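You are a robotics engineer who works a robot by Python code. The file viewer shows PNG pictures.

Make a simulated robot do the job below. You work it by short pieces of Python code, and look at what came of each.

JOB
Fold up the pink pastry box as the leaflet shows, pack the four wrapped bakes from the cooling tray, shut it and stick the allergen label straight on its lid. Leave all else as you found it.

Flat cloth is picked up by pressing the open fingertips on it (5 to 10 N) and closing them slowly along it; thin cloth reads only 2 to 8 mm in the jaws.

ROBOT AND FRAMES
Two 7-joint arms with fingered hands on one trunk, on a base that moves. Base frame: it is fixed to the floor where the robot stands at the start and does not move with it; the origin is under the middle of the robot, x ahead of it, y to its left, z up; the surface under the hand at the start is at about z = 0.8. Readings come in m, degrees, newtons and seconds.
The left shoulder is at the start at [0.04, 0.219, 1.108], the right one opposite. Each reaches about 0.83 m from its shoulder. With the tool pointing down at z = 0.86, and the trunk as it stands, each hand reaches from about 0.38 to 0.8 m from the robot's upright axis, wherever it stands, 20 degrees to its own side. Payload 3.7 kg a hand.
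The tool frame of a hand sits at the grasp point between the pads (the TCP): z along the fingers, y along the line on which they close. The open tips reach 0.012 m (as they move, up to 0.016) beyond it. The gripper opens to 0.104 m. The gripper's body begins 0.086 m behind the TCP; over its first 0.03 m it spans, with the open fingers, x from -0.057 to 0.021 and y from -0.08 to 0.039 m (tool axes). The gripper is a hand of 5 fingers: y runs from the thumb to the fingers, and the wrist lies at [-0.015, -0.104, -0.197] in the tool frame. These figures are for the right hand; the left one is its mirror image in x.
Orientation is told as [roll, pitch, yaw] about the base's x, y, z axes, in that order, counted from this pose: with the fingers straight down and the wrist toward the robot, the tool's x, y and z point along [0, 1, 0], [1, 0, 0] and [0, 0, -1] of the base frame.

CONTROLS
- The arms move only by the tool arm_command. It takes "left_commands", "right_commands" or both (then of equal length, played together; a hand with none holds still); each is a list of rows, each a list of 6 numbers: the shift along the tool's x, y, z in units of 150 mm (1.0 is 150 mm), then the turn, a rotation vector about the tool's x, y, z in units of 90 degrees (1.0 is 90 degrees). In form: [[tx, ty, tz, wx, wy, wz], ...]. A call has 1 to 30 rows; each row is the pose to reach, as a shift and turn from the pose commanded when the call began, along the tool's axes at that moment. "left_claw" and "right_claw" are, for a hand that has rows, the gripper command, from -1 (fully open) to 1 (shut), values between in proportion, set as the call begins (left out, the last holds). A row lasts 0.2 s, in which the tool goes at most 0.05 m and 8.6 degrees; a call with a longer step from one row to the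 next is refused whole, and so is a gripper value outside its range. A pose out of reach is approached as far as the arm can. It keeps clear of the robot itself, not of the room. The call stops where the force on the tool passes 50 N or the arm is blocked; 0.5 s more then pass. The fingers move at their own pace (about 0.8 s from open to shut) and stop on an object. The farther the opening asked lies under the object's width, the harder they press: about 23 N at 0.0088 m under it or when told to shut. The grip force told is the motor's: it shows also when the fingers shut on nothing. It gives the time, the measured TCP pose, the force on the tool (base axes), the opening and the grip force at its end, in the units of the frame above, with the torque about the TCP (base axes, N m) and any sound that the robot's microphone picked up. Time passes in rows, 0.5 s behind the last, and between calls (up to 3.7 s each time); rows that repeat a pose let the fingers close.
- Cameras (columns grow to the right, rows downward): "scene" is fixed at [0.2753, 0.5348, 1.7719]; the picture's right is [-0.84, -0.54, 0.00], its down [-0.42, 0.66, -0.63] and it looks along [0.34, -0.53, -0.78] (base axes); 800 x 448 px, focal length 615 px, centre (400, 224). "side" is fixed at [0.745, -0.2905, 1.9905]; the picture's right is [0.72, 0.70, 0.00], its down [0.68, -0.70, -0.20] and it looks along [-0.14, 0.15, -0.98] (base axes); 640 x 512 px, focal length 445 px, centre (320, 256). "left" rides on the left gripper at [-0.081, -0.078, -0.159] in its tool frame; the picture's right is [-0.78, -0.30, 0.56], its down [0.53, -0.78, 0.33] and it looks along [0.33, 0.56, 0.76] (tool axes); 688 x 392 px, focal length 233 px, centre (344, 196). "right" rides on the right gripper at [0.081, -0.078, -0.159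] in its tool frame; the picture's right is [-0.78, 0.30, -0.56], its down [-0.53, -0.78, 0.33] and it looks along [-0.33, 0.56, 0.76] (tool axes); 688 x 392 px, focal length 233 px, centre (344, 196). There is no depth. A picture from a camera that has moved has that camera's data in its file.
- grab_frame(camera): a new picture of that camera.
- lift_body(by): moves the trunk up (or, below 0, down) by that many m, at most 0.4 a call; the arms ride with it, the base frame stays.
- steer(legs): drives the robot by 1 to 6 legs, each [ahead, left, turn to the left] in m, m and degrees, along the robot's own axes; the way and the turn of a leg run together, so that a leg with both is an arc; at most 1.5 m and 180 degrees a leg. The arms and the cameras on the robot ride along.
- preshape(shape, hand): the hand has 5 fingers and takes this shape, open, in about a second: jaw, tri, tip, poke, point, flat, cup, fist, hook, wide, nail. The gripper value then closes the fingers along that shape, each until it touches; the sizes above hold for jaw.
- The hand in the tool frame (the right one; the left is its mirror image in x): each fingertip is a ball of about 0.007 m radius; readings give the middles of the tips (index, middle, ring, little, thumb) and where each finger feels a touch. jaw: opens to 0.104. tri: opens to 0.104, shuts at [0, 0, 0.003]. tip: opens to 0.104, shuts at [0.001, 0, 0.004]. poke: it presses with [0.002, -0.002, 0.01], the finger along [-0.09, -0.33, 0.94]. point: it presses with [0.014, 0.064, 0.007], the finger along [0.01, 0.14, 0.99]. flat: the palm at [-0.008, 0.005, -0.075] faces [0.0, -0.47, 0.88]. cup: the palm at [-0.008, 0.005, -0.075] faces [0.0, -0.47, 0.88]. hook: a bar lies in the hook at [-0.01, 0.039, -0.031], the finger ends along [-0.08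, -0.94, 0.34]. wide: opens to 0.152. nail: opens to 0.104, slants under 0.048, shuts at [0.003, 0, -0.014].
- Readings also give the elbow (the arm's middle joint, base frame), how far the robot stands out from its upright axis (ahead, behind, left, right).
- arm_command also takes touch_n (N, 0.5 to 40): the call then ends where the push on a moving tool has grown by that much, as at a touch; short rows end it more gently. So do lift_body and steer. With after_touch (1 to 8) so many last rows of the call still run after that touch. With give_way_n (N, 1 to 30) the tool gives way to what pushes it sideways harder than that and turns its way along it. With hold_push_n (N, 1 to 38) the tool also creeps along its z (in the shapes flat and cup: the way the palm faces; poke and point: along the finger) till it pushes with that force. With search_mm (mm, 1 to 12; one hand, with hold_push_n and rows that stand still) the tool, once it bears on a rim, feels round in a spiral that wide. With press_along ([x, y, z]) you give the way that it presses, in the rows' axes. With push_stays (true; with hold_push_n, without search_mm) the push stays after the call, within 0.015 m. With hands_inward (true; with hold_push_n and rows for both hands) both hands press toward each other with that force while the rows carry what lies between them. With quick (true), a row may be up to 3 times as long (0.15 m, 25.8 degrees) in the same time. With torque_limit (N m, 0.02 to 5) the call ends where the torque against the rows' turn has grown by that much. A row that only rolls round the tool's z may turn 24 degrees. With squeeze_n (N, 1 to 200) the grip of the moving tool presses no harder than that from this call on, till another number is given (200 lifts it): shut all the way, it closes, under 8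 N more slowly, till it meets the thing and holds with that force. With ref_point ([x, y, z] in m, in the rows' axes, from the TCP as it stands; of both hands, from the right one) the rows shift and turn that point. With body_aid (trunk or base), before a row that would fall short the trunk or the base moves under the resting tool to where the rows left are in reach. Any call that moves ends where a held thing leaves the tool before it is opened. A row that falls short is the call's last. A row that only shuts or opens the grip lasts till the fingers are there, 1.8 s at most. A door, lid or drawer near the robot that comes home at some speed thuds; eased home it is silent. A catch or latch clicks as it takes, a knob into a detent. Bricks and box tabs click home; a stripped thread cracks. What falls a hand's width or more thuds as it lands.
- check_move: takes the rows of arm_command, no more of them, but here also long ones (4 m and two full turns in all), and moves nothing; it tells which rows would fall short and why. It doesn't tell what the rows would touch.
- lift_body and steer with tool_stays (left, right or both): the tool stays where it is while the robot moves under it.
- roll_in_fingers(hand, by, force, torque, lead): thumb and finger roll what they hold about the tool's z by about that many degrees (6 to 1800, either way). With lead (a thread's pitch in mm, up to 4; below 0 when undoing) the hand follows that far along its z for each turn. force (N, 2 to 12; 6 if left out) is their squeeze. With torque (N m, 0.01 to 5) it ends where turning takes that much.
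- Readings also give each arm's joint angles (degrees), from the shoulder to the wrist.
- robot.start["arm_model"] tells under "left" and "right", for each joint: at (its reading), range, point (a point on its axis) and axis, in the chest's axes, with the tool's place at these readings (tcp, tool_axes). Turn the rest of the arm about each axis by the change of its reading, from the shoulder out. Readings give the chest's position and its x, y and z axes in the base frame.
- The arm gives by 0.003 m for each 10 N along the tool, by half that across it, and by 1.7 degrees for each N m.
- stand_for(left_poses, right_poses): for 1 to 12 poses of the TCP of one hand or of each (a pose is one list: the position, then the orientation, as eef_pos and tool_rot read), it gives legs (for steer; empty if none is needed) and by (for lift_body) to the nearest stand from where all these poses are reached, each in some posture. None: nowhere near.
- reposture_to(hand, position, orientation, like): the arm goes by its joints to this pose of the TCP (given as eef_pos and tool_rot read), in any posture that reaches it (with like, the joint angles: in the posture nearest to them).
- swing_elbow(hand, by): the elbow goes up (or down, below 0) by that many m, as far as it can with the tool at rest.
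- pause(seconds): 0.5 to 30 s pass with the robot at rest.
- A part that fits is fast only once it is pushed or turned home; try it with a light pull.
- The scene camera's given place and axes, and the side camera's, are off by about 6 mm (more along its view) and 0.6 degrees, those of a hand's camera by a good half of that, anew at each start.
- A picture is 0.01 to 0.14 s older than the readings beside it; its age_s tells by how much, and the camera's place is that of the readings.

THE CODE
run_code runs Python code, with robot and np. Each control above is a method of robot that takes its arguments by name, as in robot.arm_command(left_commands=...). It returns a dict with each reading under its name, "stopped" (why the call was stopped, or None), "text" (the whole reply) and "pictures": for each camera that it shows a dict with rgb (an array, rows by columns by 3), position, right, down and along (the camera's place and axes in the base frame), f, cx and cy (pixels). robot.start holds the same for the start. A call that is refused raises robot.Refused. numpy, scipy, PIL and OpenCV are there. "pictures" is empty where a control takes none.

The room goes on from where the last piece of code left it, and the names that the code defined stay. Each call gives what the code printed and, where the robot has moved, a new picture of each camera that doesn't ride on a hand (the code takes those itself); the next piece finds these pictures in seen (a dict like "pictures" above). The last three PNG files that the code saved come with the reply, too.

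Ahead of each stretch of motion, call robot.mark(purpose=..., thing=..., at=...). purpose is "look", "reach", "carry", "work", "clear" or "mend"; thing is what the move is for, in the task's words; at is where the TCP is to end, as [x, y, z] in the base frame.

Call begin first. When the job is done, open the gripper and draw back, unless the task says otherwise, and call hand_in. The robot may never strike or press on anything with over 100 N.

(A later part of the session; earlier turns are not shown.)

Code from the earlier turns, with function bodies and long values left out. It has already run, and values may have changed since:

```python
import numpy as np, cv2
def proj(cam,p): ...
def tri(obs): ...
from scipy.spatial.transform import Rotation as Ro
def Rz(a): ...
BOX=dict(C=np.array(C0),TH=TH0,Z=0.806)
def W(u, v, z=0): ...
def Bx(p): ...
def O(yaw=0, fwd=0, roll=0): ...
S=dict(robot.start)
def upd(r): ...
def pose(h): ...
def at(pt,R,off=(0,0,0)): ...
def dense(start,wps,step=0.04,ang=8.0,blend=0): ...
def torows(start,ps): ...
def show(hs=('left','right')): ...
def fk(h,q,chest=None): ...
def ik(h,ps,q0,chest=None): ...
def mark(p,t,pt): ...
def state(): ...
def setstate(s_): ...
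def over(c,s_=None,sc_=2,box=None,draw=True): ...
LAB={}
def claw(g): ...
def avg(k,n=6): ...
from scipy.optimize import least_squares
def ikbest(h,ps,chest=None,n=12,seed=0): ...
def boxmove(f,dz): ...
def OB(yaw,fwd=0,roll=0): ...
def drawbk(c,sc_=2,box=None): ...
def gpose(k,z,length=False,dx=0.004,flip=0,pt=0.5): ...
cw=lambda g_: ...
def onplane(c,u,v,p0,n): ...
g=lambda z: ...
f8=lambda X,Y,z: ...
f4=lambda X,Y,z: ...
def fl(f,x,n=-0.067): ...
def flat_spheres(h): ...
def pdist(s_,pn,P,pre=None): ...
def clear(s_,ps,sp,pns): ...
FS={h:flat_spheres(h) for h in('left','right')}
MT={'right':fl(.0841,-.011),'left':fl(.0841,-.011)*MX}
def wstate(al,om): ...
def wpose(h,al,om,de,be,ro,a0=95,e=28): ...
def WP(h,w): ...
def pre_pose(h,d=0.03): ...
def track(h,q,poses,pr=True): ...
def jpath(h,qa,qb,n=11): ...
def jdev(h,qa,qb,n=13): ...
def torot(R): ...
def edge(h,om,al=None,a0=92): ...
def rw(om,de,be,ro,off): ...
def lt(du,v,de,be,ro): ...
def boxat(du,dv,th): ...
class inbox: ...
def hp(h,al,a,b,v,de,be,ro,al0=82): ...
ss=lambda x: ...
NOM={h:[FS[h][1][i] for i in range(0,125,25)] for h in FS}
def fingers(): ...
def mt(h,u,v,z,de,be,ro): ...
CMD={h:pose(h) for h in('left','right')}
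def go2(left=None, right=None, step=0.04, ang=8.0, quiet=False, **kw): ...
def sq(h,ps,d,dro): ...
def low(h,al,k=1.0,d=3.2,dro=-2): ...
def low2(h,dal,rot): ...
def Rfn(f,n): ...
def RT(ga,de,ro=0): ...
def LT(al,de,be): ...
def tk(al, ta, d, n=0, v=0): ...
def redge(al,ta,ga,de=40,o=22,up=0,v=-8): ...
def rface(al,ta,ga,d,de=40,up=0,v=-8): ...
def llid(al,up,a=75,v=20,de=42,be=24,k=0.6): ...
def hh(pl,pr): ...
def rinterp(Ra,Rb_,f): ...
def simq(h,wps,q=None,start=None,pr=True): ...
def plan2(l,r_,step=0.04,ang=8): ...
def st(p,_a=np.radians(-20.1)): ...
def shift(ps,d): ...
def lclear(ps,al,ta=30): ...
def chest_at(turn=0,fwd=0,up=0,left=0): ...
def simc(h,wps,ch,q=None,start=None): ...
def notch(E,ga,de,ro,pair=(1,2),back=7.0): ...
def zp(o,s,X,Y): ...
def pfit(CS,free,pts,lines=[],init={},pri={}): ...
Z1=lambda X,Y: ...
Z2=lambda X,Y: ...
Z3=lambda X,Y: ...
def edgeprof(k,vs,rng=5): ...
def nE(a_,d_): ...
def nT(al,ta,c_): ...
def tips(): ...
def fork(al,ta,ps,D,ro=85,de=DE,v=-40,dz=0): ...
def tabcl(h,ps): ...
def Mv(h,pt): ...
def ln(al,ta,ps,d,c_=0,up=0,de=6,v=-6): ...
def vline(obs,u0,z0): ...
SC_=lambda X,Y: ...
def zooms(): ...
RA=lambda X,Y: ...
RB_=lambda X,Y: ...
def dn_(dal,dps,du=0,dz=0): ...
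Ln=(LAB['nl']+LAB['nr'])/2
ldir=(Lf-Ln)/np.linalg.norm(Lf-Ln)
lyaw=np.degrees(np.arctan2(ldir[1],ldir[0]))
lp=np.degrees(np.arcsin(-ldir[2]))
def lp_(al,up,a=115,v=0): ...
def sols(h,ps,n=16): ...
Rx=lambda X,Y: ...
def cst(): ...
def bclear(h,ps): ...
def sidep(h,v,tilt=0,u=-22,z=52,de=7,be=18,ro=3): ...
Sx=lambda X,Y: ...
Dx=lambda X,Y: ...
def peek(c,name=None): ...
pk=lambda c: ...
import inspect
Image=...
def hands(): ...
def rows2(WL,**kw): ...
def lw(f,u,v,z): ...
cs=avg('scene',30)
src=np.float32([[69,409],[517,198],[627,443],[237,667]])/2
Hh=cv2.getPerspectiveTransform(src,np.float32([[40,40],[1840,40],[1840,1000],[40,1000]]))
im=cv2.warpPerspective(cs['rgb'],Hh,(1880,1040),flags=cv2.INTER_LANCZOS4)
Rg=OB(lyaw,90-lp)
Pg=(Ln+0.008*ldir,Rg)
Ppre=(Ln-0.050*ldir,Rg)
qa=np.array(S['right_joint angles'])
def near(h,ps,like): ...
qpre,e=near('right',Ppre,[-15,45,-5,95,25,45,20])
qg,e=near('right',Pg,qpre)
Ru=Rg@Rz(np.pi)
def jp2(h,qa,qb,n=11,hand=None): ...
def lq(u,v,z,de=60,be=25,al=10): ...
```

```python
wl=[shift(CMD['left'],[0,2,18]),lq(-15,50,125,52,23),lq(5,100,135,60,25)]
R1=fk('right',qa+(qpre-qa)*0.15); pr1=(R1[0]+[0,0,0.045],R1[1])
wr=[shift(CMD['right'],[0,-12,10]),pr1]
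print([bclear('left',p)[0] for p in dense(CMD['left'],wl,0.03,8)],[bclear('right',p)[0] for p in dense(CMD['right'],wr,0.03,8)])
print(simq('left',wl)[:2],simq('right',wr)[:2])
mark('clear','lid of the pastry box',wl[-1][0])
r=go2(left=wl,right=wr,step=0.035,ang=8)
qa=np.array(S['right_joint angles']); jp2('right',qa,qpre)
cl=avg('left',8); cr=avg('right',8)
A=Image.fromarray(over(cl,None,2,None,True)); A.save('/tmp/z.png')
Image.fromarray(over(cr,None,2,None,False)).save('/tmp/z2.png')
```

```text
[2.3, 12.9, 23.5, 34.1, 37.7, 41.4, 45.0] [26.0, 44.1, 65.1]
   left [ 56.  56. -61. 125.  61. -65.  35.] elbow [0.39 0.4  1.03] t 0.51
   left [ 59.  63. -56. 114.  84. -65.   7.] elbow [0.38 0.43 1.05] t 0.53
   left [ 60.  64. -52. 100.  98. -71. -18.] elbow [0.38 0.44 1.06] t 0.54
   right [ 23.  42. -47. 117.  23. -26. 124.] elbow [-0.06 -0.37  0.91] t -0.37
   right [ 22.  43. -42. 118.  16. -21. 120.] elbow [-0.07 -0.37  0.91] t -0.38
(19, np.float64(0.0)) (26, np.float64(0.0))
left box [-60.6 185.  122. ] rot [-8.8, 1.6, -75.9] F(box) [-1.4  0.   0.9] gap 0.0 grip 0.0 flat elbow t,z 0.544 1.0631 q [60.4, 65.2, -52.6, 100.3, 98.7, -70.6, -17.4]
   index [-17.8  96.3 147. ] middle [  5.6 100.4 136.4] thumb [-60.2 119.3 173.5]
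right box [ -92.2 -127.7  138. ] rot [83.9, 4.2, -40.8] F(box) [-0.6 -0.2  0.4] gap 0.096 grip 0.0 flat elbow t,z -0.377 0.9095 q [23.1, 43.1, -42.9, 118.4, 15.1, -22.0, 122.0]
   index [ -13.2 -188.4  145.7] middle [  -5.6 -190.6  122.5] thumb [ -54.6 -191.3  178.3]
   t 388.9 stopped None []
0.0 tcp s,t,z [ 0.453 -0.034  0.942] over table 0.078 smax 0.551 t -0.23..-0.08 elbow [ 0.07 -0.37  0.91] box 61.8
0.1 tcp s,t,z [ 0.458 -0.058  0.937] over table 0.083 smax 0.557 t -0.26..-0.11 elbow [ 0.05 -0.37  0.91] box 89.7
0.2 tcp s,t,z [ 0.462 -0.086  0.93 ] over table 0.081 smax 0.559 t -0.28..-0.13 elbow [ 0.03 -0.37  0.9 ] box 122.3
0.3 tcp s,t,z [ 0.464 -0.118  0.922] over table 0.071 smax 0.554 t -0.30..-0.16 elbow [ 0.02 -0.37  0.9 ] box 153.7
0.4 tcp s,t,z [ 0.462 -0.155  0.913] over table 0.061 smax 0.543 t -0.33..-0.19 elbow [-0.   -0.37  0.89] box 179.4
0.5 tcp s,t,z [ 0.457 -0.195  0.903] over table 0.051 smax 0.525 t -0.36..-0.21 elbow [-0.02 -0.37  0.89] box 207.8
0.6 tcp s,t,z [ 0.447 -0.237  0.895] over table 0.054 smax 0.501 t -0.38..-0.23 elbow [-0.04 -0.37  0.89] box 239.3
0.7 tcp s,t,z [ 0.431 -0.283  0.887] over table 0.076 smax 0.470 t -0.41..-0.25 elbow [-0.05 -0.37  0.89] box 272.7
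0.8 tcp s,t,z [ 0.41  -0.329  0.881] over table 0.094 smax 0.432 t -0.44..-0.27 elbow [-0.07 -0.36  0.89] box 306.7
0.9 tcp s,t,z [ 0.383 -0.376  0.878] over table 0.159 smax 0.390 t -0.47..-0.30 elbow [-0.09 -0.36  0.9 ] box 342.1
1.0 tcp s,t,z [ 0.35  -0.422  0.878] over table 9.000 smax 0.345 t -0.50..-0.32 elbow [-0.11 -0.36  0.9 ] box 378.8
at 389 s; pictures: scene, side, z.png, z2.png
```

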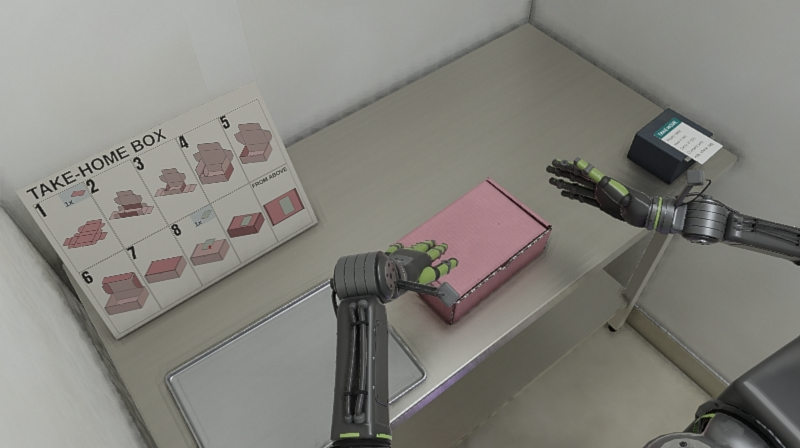

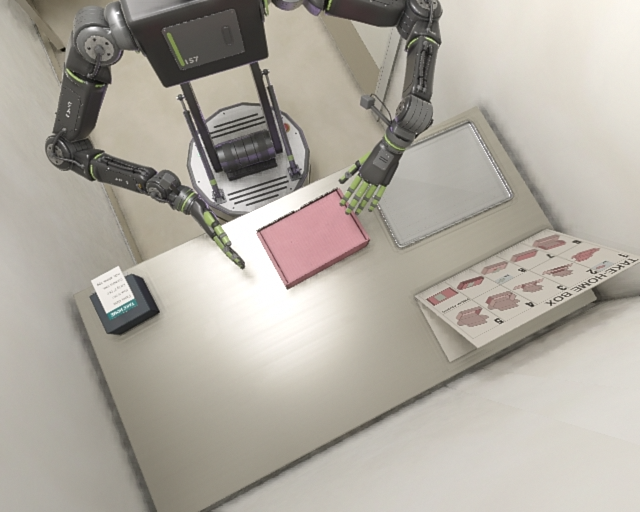

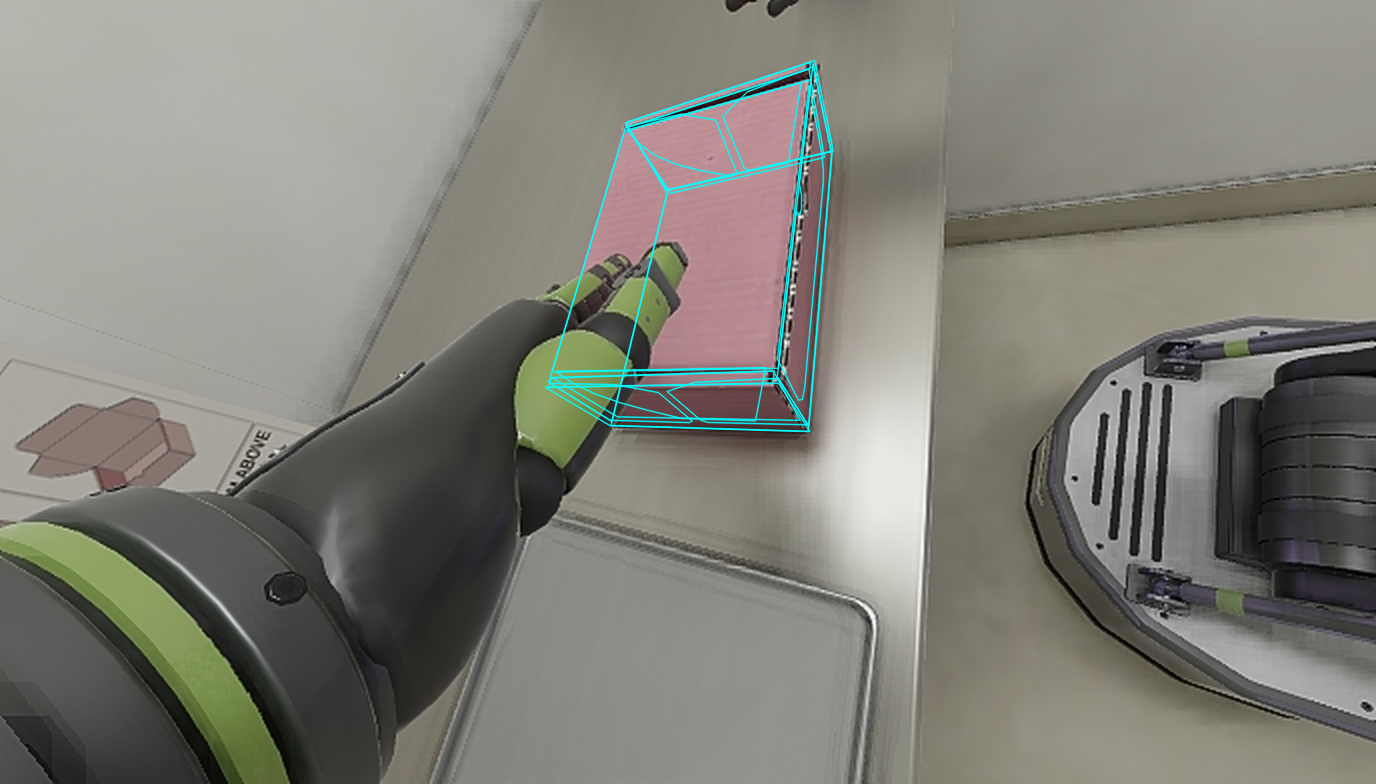

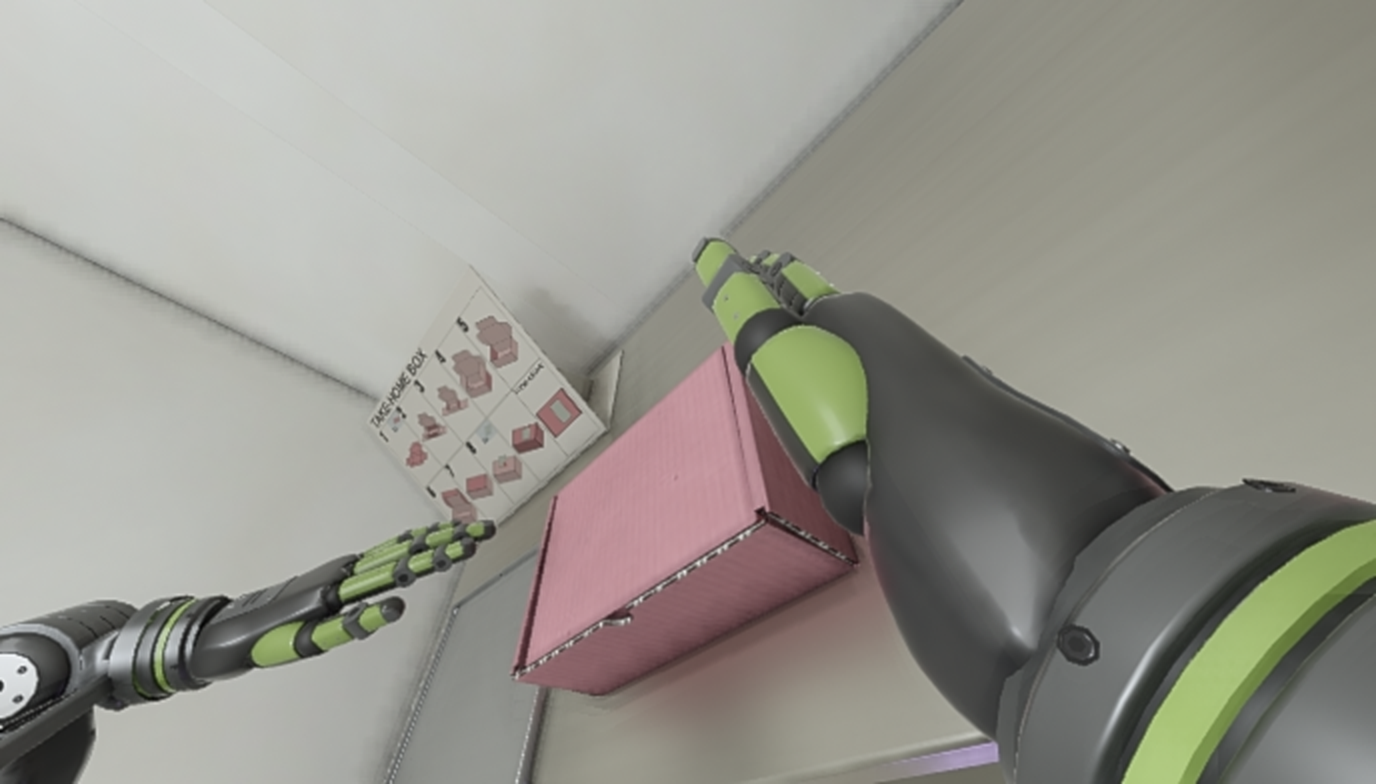

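```python
mark('reach','allergen label',Ppre[0])
try:
    r=upd(robot.reposture_to(hand='right',position=[float(x) for x in Ppre[0]],orientation=torot(Ppre[1]),like=[float(x) for x in qpre]))
    show(['right'])
    if not r['stopped']:
        r=upd(robot.preshape(shape='tri',hand='right')); show(['right']); print(S['right_fingertips'])
    CMD['right']=Ppre
    print(pose('right')[0]-Ppre[0], Ro.from_matrix(pose('right')[1]@Ppre[1].T).as_rotvec(degrees=True))
except robot.Refused as e: print('refused',e)
cr=avg('right',8); Image.fromarray(over(cr,None,2.5,None,False)).save('/tmp/z2.png')
```

```text
refused it found no way there; nothing moved
at 389 s; pictures: scene, side, z2.png
```

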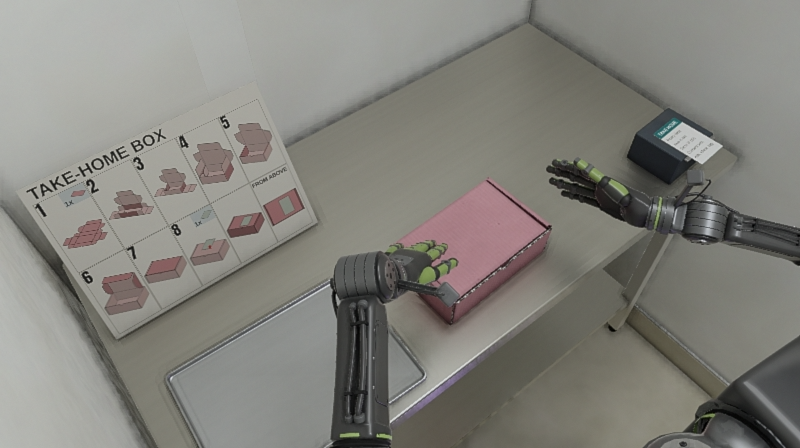

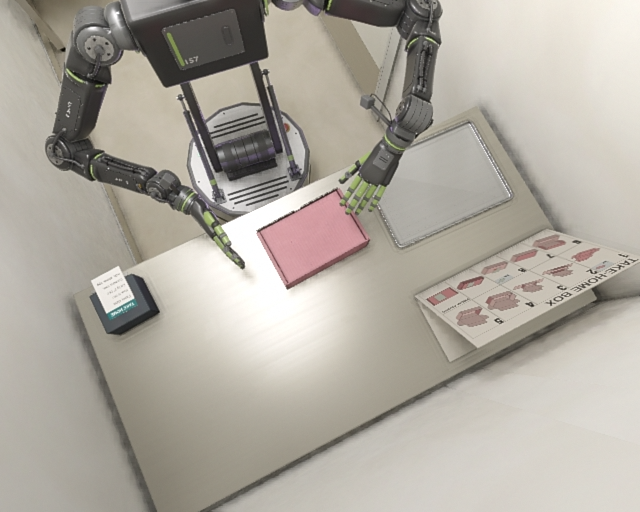

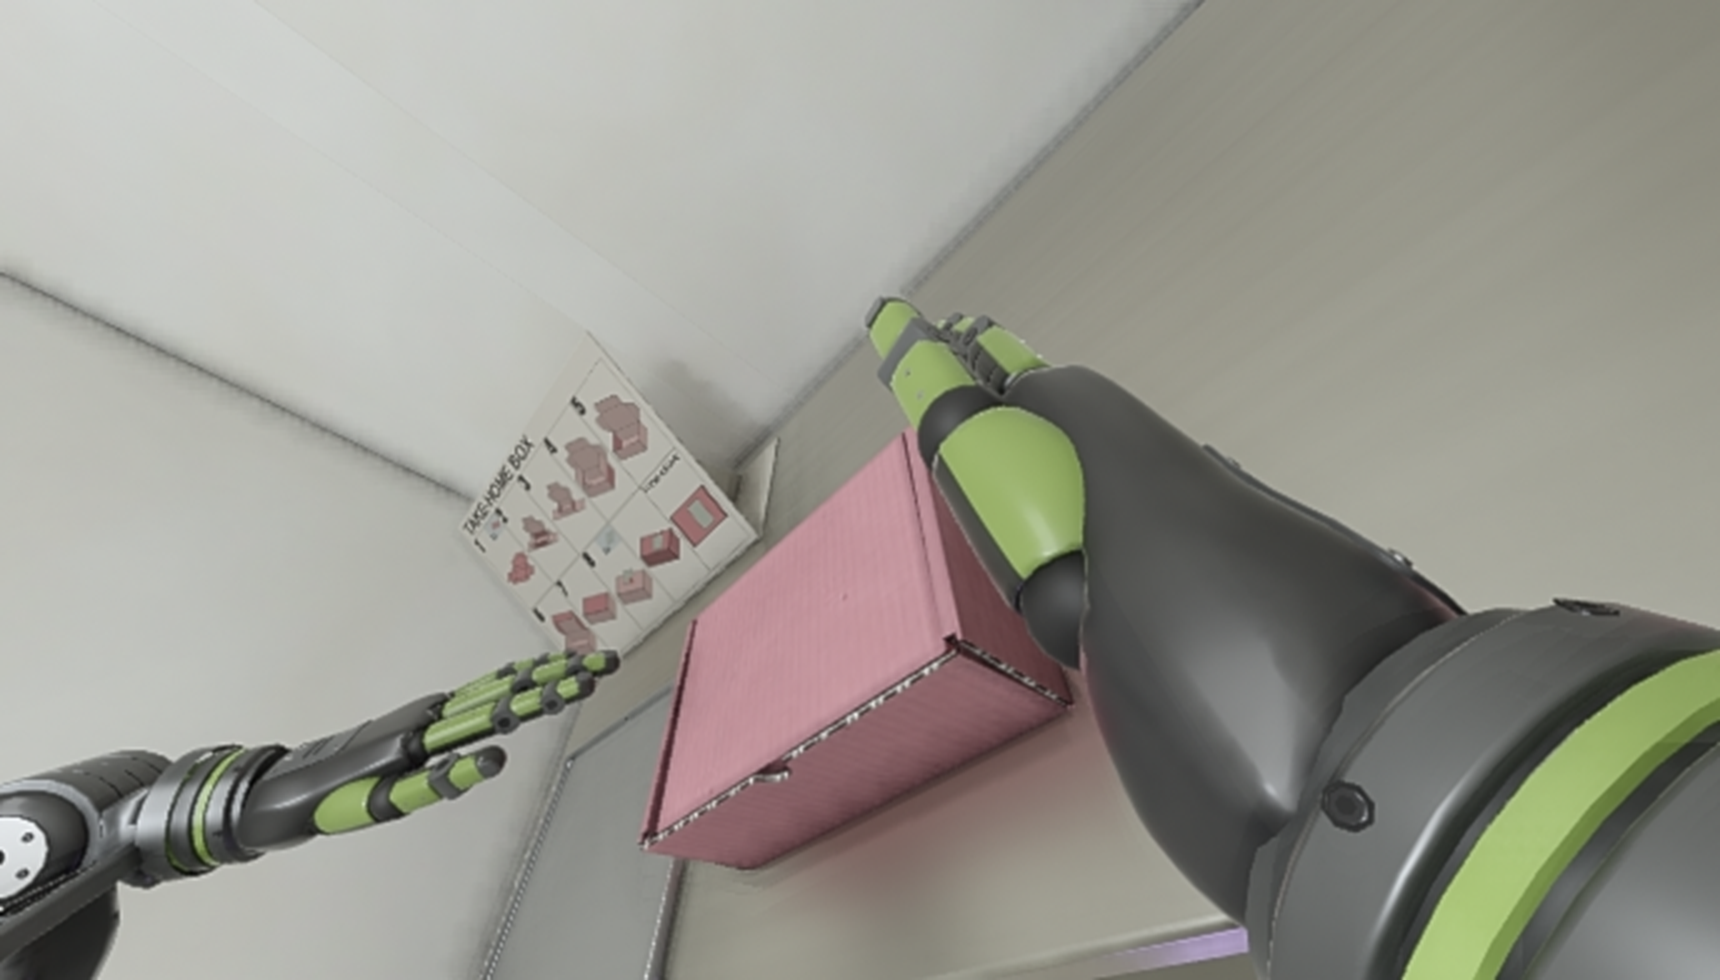

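```python
def chk(h,wps,step=0.06,ang=15,start=None):
    st0=CMD[h]; ps=dense(st0,wps,step,ang)
    if len(ps)>30: ps=[ps[int(round(i))] for i in np.linspace(0,len(ps)-1,30)]
    t=robot.check_move(**{h+'_commands':torows(st0,ps)})['text']; return '\n'.join(l for l in t.split('\n') if 'fingertips' not in l)
print(CMD['right'][0],pose('right')[0])
print(chk('right',[Ppre]))
jp=[fk('right',qa+(qpre-qa)*f)[:2] for f in np.linspace(0,1,13)[1:]]
print('joint path:',chk('right',jp+[Pg],1,90))
print(robot.stand_for(right_poses=[[*map(float,Ppre[0]),*torot(Rg)],[*map(float,Pg[0]),*torot(Rg)]]))
```

```text
[ 0.41097383 -0.19099427  0.93968558] [ 0.4121 -0.1898  0.94  ]
every row is in reach
joint path: every row is in reach
{'stopped': None, 'text': 'legs: []\nby: 0.0', 'legs': [], 'by': 0.0, 'pictures': {}}
at 389 s; pictures: scene, side
```

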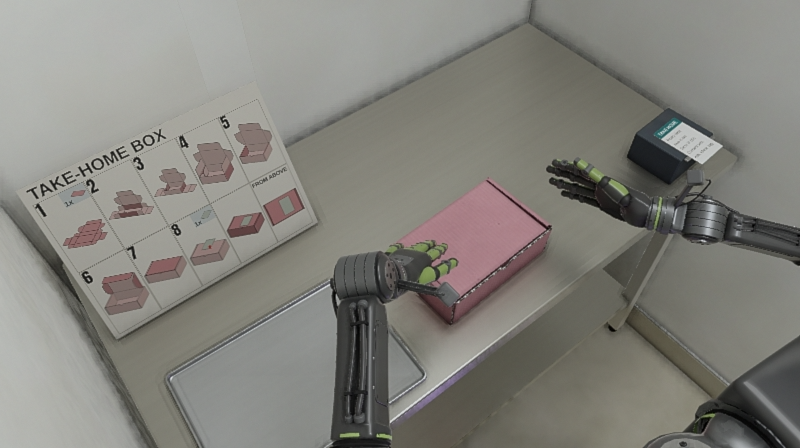

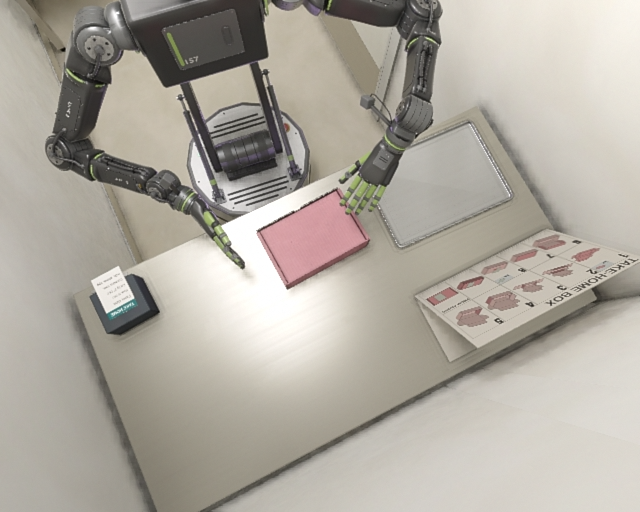

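```python
def qpath(f): return qa+(qpre-qa)*f+np.array([-11,0,0,13,0,0,0])*np.sin(np.pi*f**1.2)
fs=np.linspace(0,1,17)[1:]
jp=[fk('right',qpath(f))[:2] for f in fs]
e0=Ppre[0]-jp[-1][0]; jp[-1]=Ppre
corn=np.array([[x,y,z] for x in(-0.058,0.024) for y in(-0.04,0.074) for z in (0.011,-0.06)])
for f,ps in zip(fs,jp):
    Pw=corn@ps[1].T+ps[0]; s_=np.array([st(x) for x in Pw])
    print('%.2f'%f,np.round([*st(ps[0]),ps[0][2]],3),'smax %.3f tmin %.3f zmin %.3f'%(s_[:,0].max(),s_[:,1].min(),Pw[:,2].min()),np.round(qpath(f)))
Pl=(W(-45,-18,112),O(0,72))
rest=[Pg,(Pg[0]+[0,0,0.03]-0.02*ldir,Rg),(Pg[0]+[0,0,0.09]-0.02*ldir,Rg),(W(-55,-200,170),O(0,80)),(W(-50,-18,150),O(0,72)),Pl]
print(chk('right',jp+rest,1,90))
print(simq('right',rest,q=qpre,start=Ppre)[:2])
```

```text
0.06 [ 0.446 -0.041  0.938] smax 0.520 tmin -0.128 zmin 0.879 [ 19.  43. -40. 118.  16. -17. 116.]
0.12 [ 0.436 -0.048  0.934] smax 0.512 tmin -0.135 zmin 0.872 [ 15.  43. -37. 118.  17. -12. 109.]
0.19 [ 0.426 -0.055  0.93 ] smax 0.505 tmin -0.144 zmin 0.866 [ 10.  43. -34. 118.  18.  -7. 103.]
0.25 [ 0.415 -0.065  0.927] smax 0.498 tmin -0.155 zmin 0.860 [  6.  43. -31. 118.  18.  -2.  96.]
0.31 [ 0.405 -0.076  0.923] smax 0.490 tmin -0.169 zmin 0.855 [  1.  43. -28. 117.  19.   3.  90.]
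0.38 [ 0.397 -0.09   0.919] smax 0.483 tmin -0.186 zmin 0.849 [ -3.  43. -25. 117.  20.   8.  83.]
0.44 [ 0.39  -0.107  0.915] smax 0.476 tmin -0.206 zmin 0.844 [ -7.  43. -21. 116.  21.  12.  77.]
0.50 [ 0.385 -0.128  0.91 ] smax 0.469 tmin -0.229 zmin 0.839 [-10.  43. -18. 115.  22.  17.  70.]
0.56 [ 0.381 -0.152  0.905] smax 0.463 tmin -0.255 zmin 0.834 [-13.  43. -15. 113.  23.  22.  64.]
0.62 [ 0.379 -0.179  0.899] smax 0.456 tmin -0.284 zmin 0.830 [-16.  43. -12. 111.  23.  27.  57.]
0.69 [ 0.378 -0.211  0.893] smax 0.448 tmin -0.316 zmin 0.826 [-18.  42.  -9. 108.  24.  32.  51.]
0.75 [ 0.377 -0.247  0.888] smax 0.439 tmin -0.349 zmin 0.824 [-19.  42.  -6. 104.  25.  37.  44.]
0.81 [ 0.374 -0.287  0.883] smax 0.427 tmin -0.383 zmin 0.824 [-21.  42.  -3. 100.  26.  42.  38.]
0.88 [ 0.37  -0.331  0.88 ] smax 0.411 tmin -0.418 zmin 0.826 [-21.  42.  -0.  96.  27.  47.  31.]
0.94 [ 0.362 -0.376  0.878] smax 0.392 tmin -0.451 zmin 0.830 [-22.  42.   3.  91.  28.  52.  25.]
1.00 [ 0.349 -0.422  0.879] smax 0.367 tmin -0.482 zmin 0.839 [-22.  42.   6.  86.  28.  57.  19.]
every row is in reach
   right [-9. 41. -0. 78. 26. 54. 19.] elbow [-0.18 -0.32  0.89] t -0.36
   right [-16.  43.   5.  88.  29.  50.  18.] elbow [-0.21 -0.32  0.9 ] t -0.37
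   right [-20.  46.  13.  98.  32.  41.  18.] elbow [-0.22 -0.32  0.92] t -0.38
   right [  0.   1. -11. 112.  16.   5. -16.] elbow [-0.05 -0.15  0.81] t -0.16
   right [ -3. -20. -30. 104.  72.  12. -96.] elbow [-0.01 -0.04  0.83] t -0.04
   right [  1. -12. -35.  97.  67.  22. -83.] elbow [-0.01 -0.09  0.82] t -0.09
(3, np.float64(0.1))
at 389 s; pictures: scene, side
```

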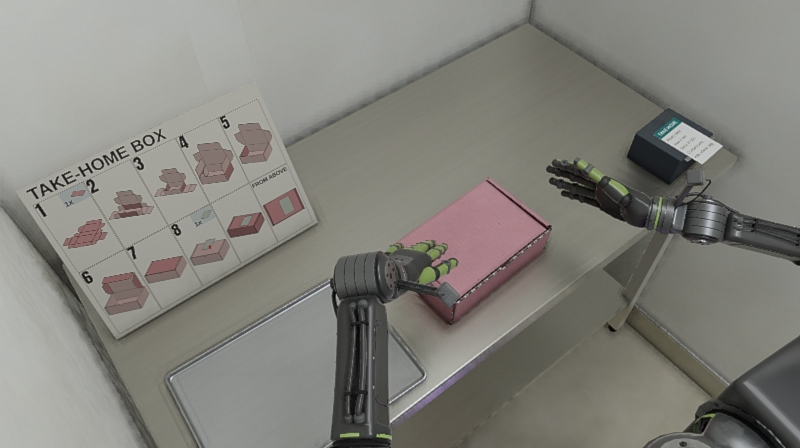

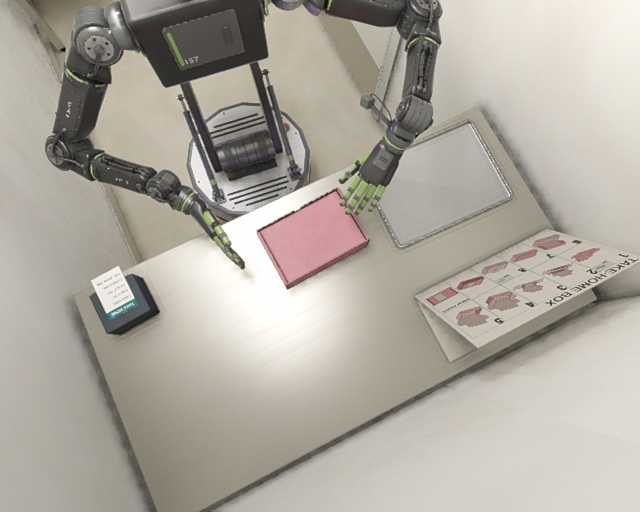

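```python
sd=np.array([np.cos(np.radians(-20.1)),np.sin(np.radians(-20.1)),0])
jp=[(p-sd*0.028*np.exp(-((f-0.78)/0.17)**2)*(f<0.999),R) for f,(p,R) in zip(fs,jp)]
mark('reach','allergen label',Ppre[0])
r=upd(robot.preshape(shape='tri',hand='right')); print(S['right_fingertips'],r['stopped'])
r=go2(right=jp[:10],step=0.05,ang=8.5,right_claw=claw(44))
if not r['stopped'] and st(S['right_elbow'])[1]>-0.45:
    r=go2(right=jp[10:],step=0.05,ang=8.5)
print(S['right_fingertips'])
print(pose('right')[0]-Ppre[0], Ro.from_matrix(pose('right')[1]@Ppre[1].T).as_rotvec(degrees=True))
cr=avg('right',8); Image.fromarray(over(cr,None,2.5,None,False)).save('/tmp/z2.png')
```

```text
[[0.0083, 0.0597, 0.0019], [-0.0102, 0.0621, 0.0039], [-0.0257, -0.0072, -0.051], [-0.0381, -0.0081, -0.055], [0.0097, -0.0518, 0.0046]] None
right box [-186.4 -262.8   96.1] rot [77.7, -47.1, -53.8] F(box) [0.8 0.9 0.4] gap 0.0444 grip 0.0 tri elbow t,z -0.304 0.858 q [-20.2, 29.3, -0.2, 112.9, -13.8, 25.6, 88.8]
   index [-171.8 -267.5  121.4] middle [-165.1 -277.9  110.4] thumb [-200.2 -248.9   73.1]
   t 393.1 stopped None []
right box [-220.5 -503.8   74.9] rot [8.3, -86.5, -26.6] F(box) [-0.8  1.  -0.6] gap 0.0444 grip 0.1 tri elbow t,z -0.259 0.8312 q [-13.3, 17.8, 31.1, 87.1, -18.5, 53.2, 51.6]
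   index [-215.  -496.7  103.1] middle [-216.2 -513.2  102.9] thumb [-219.5 -504.5   44.8]
   t 395.7 stopped None []
[[0.0075, 0.0284, 0.0036], [-0.009, 0.0283, 0.0029], [-0.0249, -0.0071, -0.0557], [-0.0368, -0.0082, -0.062], [-0.0009, -0.03, 0.0029]]
[-0.0005827   0.00168088 -0.00237165] [ 0.487076   -0.13527587 -0.13048471]
at 396 s; pictures: scene, side, z2.png
```

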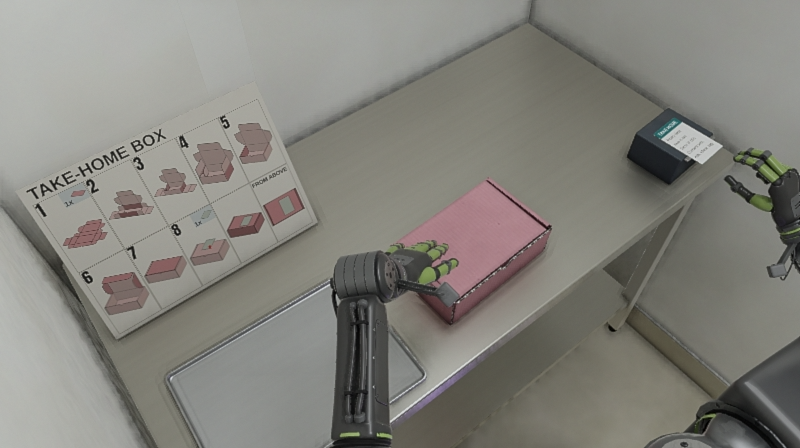

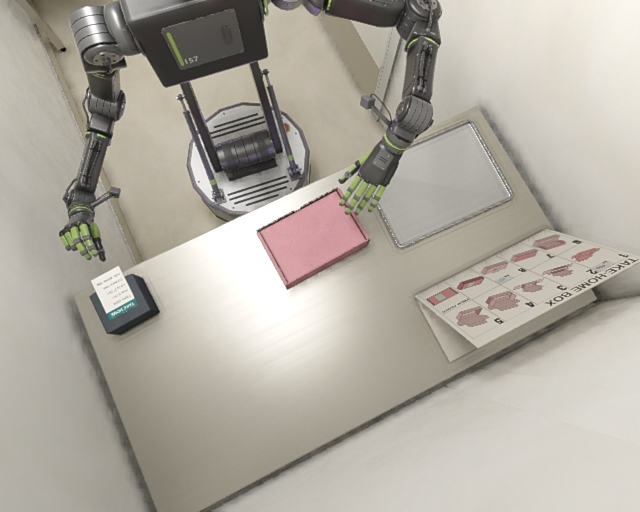

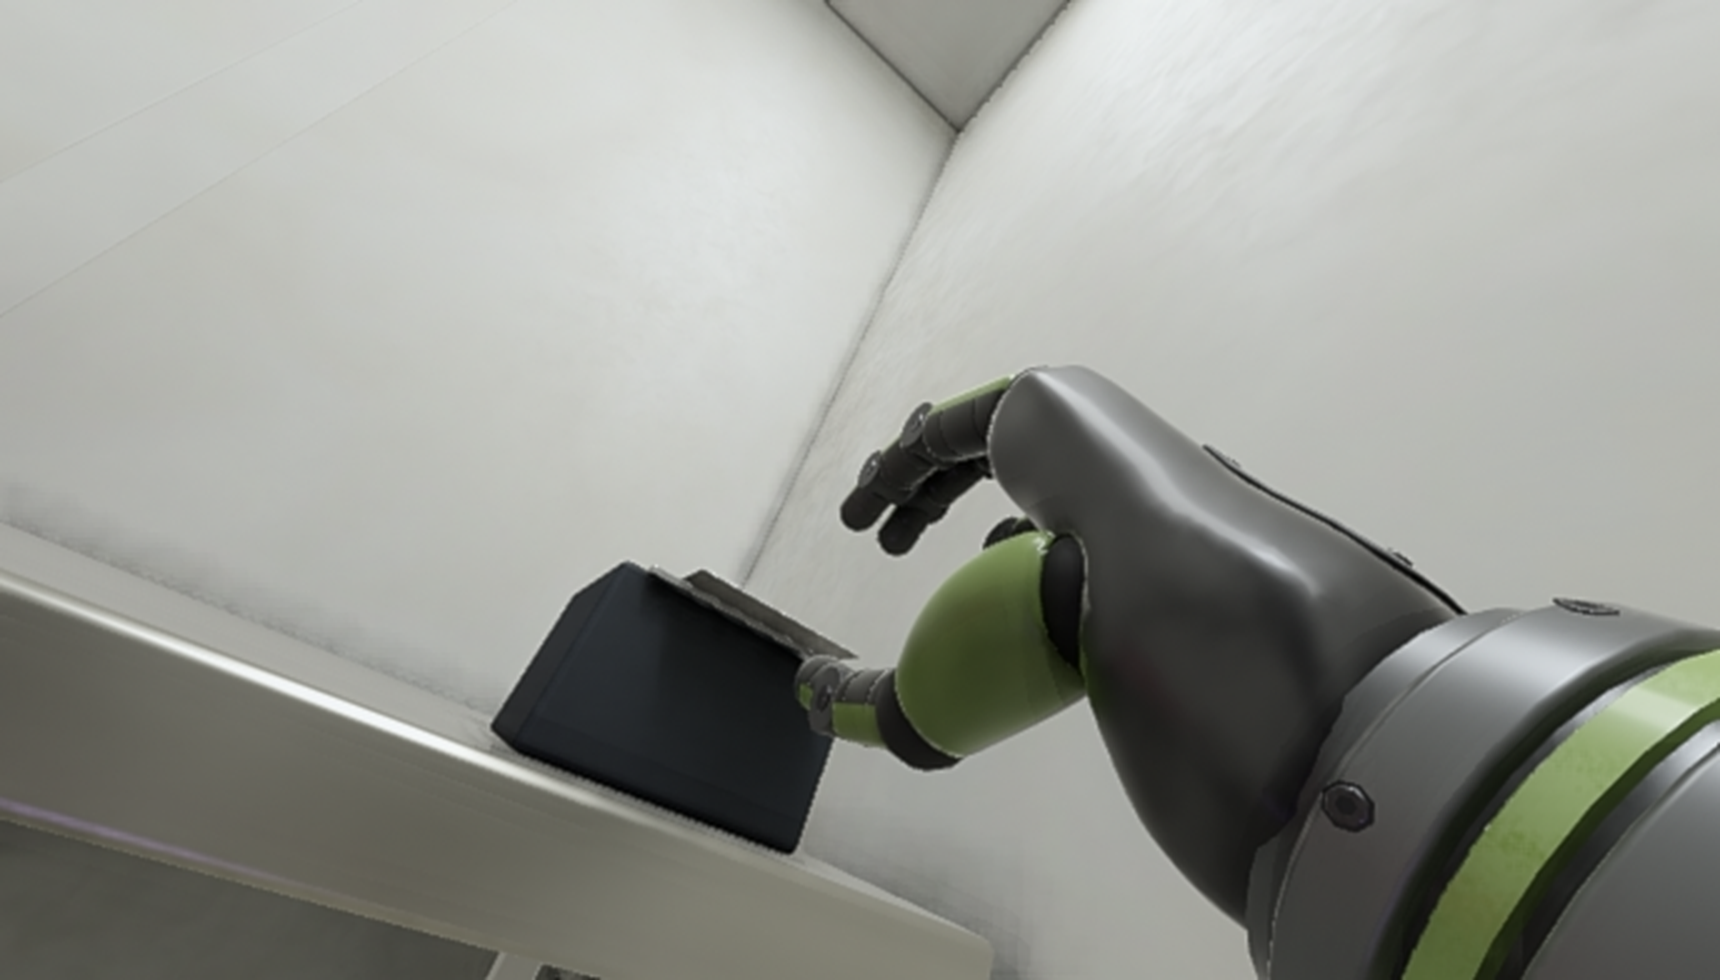

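```python
def zo(c,box,sc,pts=(),pl=None):
    im=over(c,None,sc,box,False).copy()
    f=lambda P:(proj(c,np.array(P))+0.5-np.array(box[:2]))*sc-0.5
    for P in pts:
        x,y=f(P); cv2.circle(im,(int(round(x)),int(round(y))),3,(255,0,0),-1)
    if pl is not None: cv2.polylines(im,[np.round(f(np.array(pl))*16).astype(np.int32)],True,(0,255,255),1,cv2.LINE_AA,4)
    return im
def side_by(ims,fn):
    Hh=max(i.shape[0] for i in ims); out=Image.new('RGB',(sum(i.shape[1] for i in ims),Hh)); x=0
    for i in ims: out.paste(Image.fromarray(i),(x,0)); x+=i.shape[1]
    out.save(fn)
def tipsw(h): p,R=pose(h); return np.array(S[h+'_fingertips'])@R.T+p
cr=avg('right',12); cs=avg('scene',12); cd=avg('side',12)
LC=[LAB[k] for k in('nl','nr','fr','fl')]
tp=tipsw('right')[[0,1,4]]
Image.fromarray(zo(cr,(230,185,390,305),10,list(tp)+LC)).save('/tmp/z.png')
side_by([zo(cs,(640,100,790,210),7,list(tp)+LC),zo(cd,(60,225,160,335),7,list(tp)+LC)],'/tmp/z2.png')
```

```text
at 396 s; pictures: z.png, z2.png
```

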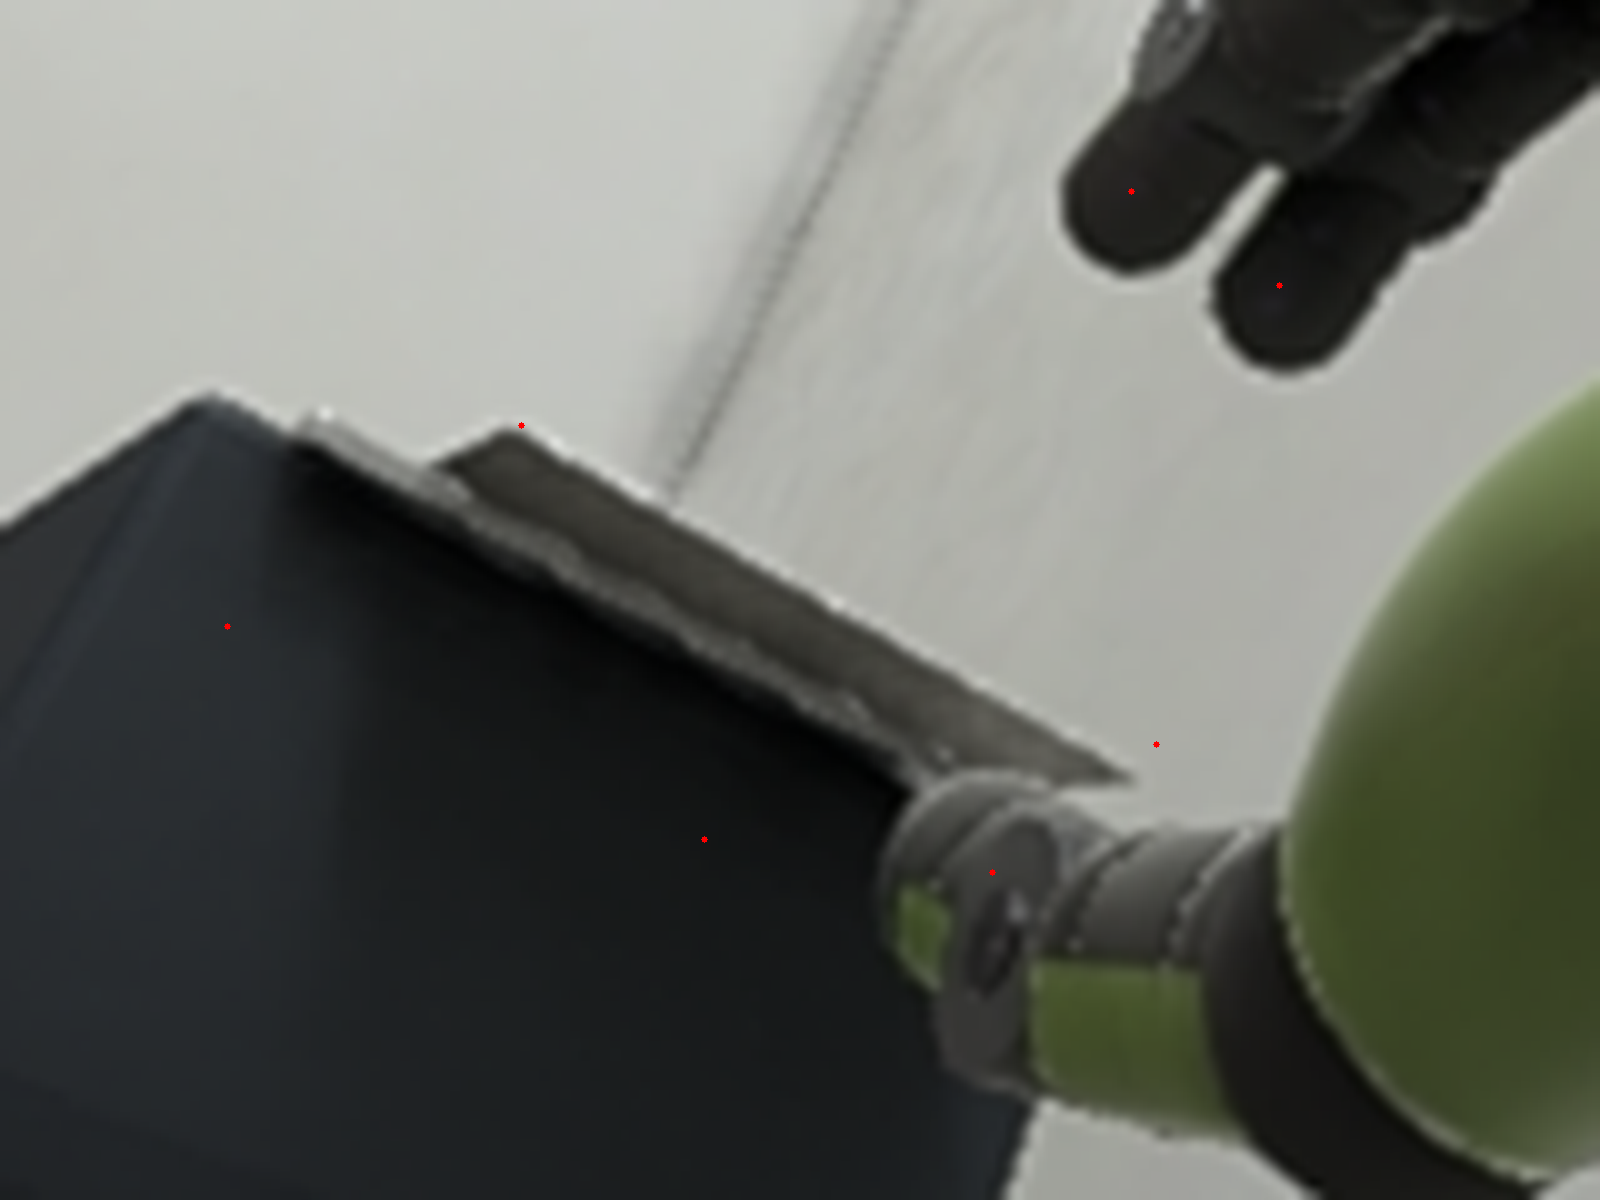

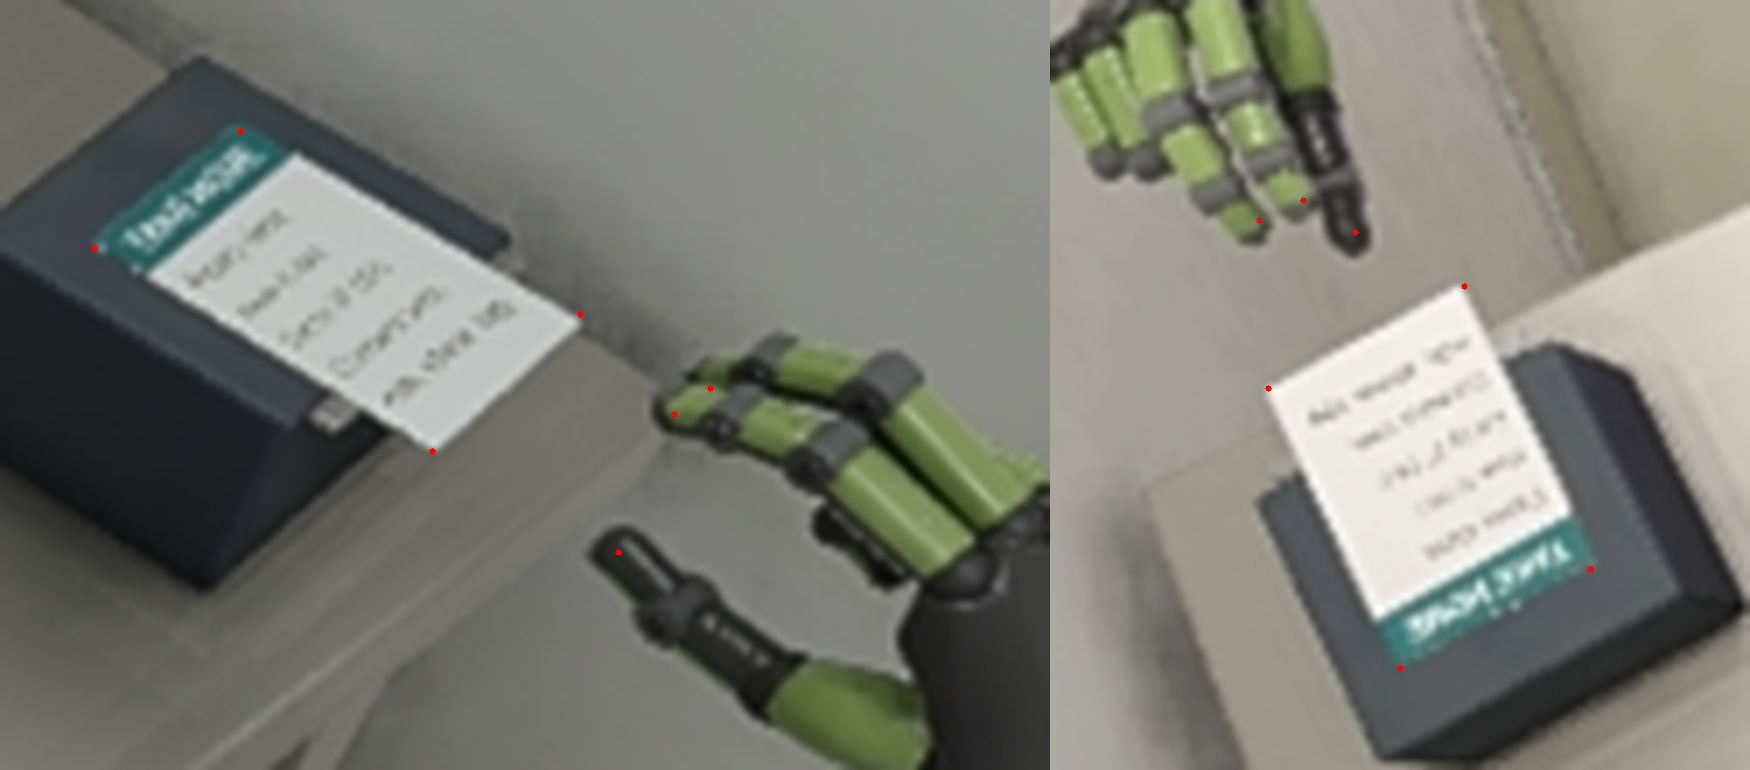

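```python
CS={'right':cr,'scene':cs,'side':cd}
def lpts(x,L=None,Wd=None):
    # x: near-mid (mm), yaw, pitch(down), roll, L, W
    R=Ro.from_euler('ZYX',[x[3],x[4],x[5]],degrees=True).as_matrix(); L=x[6]; Wd=x[7]
    return {k:(np.array(x[:3])+R@np.array([a*L,b*Wd/2,0]))/1000 for k,(a,b) in dict(nl=(0,1),nr=(0,-1),fr=(1,-1),fl=(1,1)).items()},R
def lfit(CS,obs,x0,pri={5:(0,0.5)}):
    def f(x):
        P,_=lpts(x); r=[]
        for k,c,p in obs: r+=list(proj(CS[k],P[c])-p)
        return np.array(r+[(x[i]-m)/s*0.5 for i,(m,s) in pri.items()])
    so=least_squares(f,x0); print(np.round(so.x,1),'\n',np.round(so.fun,1)); return so.x
o1=(230,185);o2=(640,100);o3=(60,225)
obs=[('right','nl',zp(o1,10,513,424)),('right','nr',zp(o1,10,1142,782)),
('scene','nl',zp(o2,7,434,453)),('scene','nr',zp(o2,7,583,321)),('scene','fr',zp(o2,7,240,121)),('scene','fl',zp(o2,7,92,240)),
('side','nl',zp(o3,7,412,284)),('side','nr',zp(o3,7,217,390)),('side','fr',zp(o3,7,350,668)),('side','fl',zp(o3,7,545,562))]
xl=lfit(CS,obs,[*(Ln*1000),lyaw,lp,0,114,76])
PL,RL=lpts(xl)
pb,e=tri([(cr,*zp(o1,10,312,425)),(cs,*zp(o2,7,325,418))]); print('bar left end in label frame',np.round(RL.T@(pb*1000-xl[:3]),1),e)
pb,e=tri([(cr,*zp(o1,10,205,397)),(cs,*zp(o2,7,297,425)),(cd,*zp(o3,7,505,342))]); print('top corner',np.round(RL.T@(pb*1000-xl[:3]),1),e)
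print(np.round((tipsw('right')*1000-xl[:3])@RL,1))
```

```text
[ 230.3 -531.5  874.2  -16.2   -0.7    0.1  114.3   76.4] 
 [ 0.4  0.1  1.  -0.2 -0.5 -0.2 -0.7  0.5 -0.1  0.  -0.3 -0.2  0.5  0.3  0.6 -0.2 -0.  -0.3  0.2 -0.4  0.1]
bar left end in label frame [27.5 49.2 -1.2] [0.0008134507522519757, 0.0008134507522518875]
top corner [32.8 57.6 -2.3] [0.0018139730711897268, 0.002299665122190894, 0.001329468716351652]
[[ -44.5   10.3   31.4]
 [ -45.9   -6.2   31.2]
 [-107.4  -19.6    0. ]
 [-114.2  -31.2   -0.7]
 [ -49.8    2.5  -26.9]]
at 396 s; pictures: none, as the robot has not moved
```

```python
Rg=OB(xl[3],90); Ln=xl[:3]/1000; ldir=Rg[:,2].copy()
err=pose('right')[0]-CMD['right'][0]
Pg=(Ln+0.0075*ldir-err*0.8,Rg)
mark('reach','allergen label',Pg[0])
r=go2(right=[(Pg[0]-0.025*ldir,Rg),(Pg[0]-0.008*ldir,Rg),Pg],step=0.02,right_claw=claw(24))
print(np.round((tipsw('right')*1000-xl[:3])@RL,1)); print(Ro.from_matrix(RL.T@pose('right')[1]@(RL.T@Rg).T).as_rotvec(degrees=True))
cr=avg('right',8); cs=avg('scene',8); cd=avg('side',8)
LC=[PL[k] for k in('nl','nr','fr','fl')]; tp=tipsw('right')[[0,1,4]]
Image.fromarray(zo(cr,(230,160,430,310),7,list(tp)+LC)).save('/tmp/z.png')
side_by([zo(cs,(640,100,790,210),7,list(tp)+LC),zo(cd,(60,225,160,335),7,list(tp)+LC)],'/tmp/z2.png')
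```

```text
right box [-160.4 -505.2   71.5] rot [34.2, -89.9, -50.7] F(box) [ 0.3 -0.4  0.2] gap 0.0236 grip 0.0 tri elbow t,z -0.268 0.828 q [-1.0, 18.3, 26.9, 74.7, -20.7, 58.0, 49.2]
   index [-157.7 -497.9   87.3] middle [-157.4 -514.2   86.9] thumb [-159.7 -503.4   57.7]
   t 397.1 stopped None []
[[ 12.6   8.9  14.9]
 [ 12.8  -7.4  14.5]
 [-47.8 -23.8  -6.9]
 [-53.4 -33.2  -7.8]
 [ 10.2   3.4 -14.7]]
[ 0.05298415  0.08229317 -0.28871811]
at 397 s; pictures: scene, side, z.png, z2.png
```

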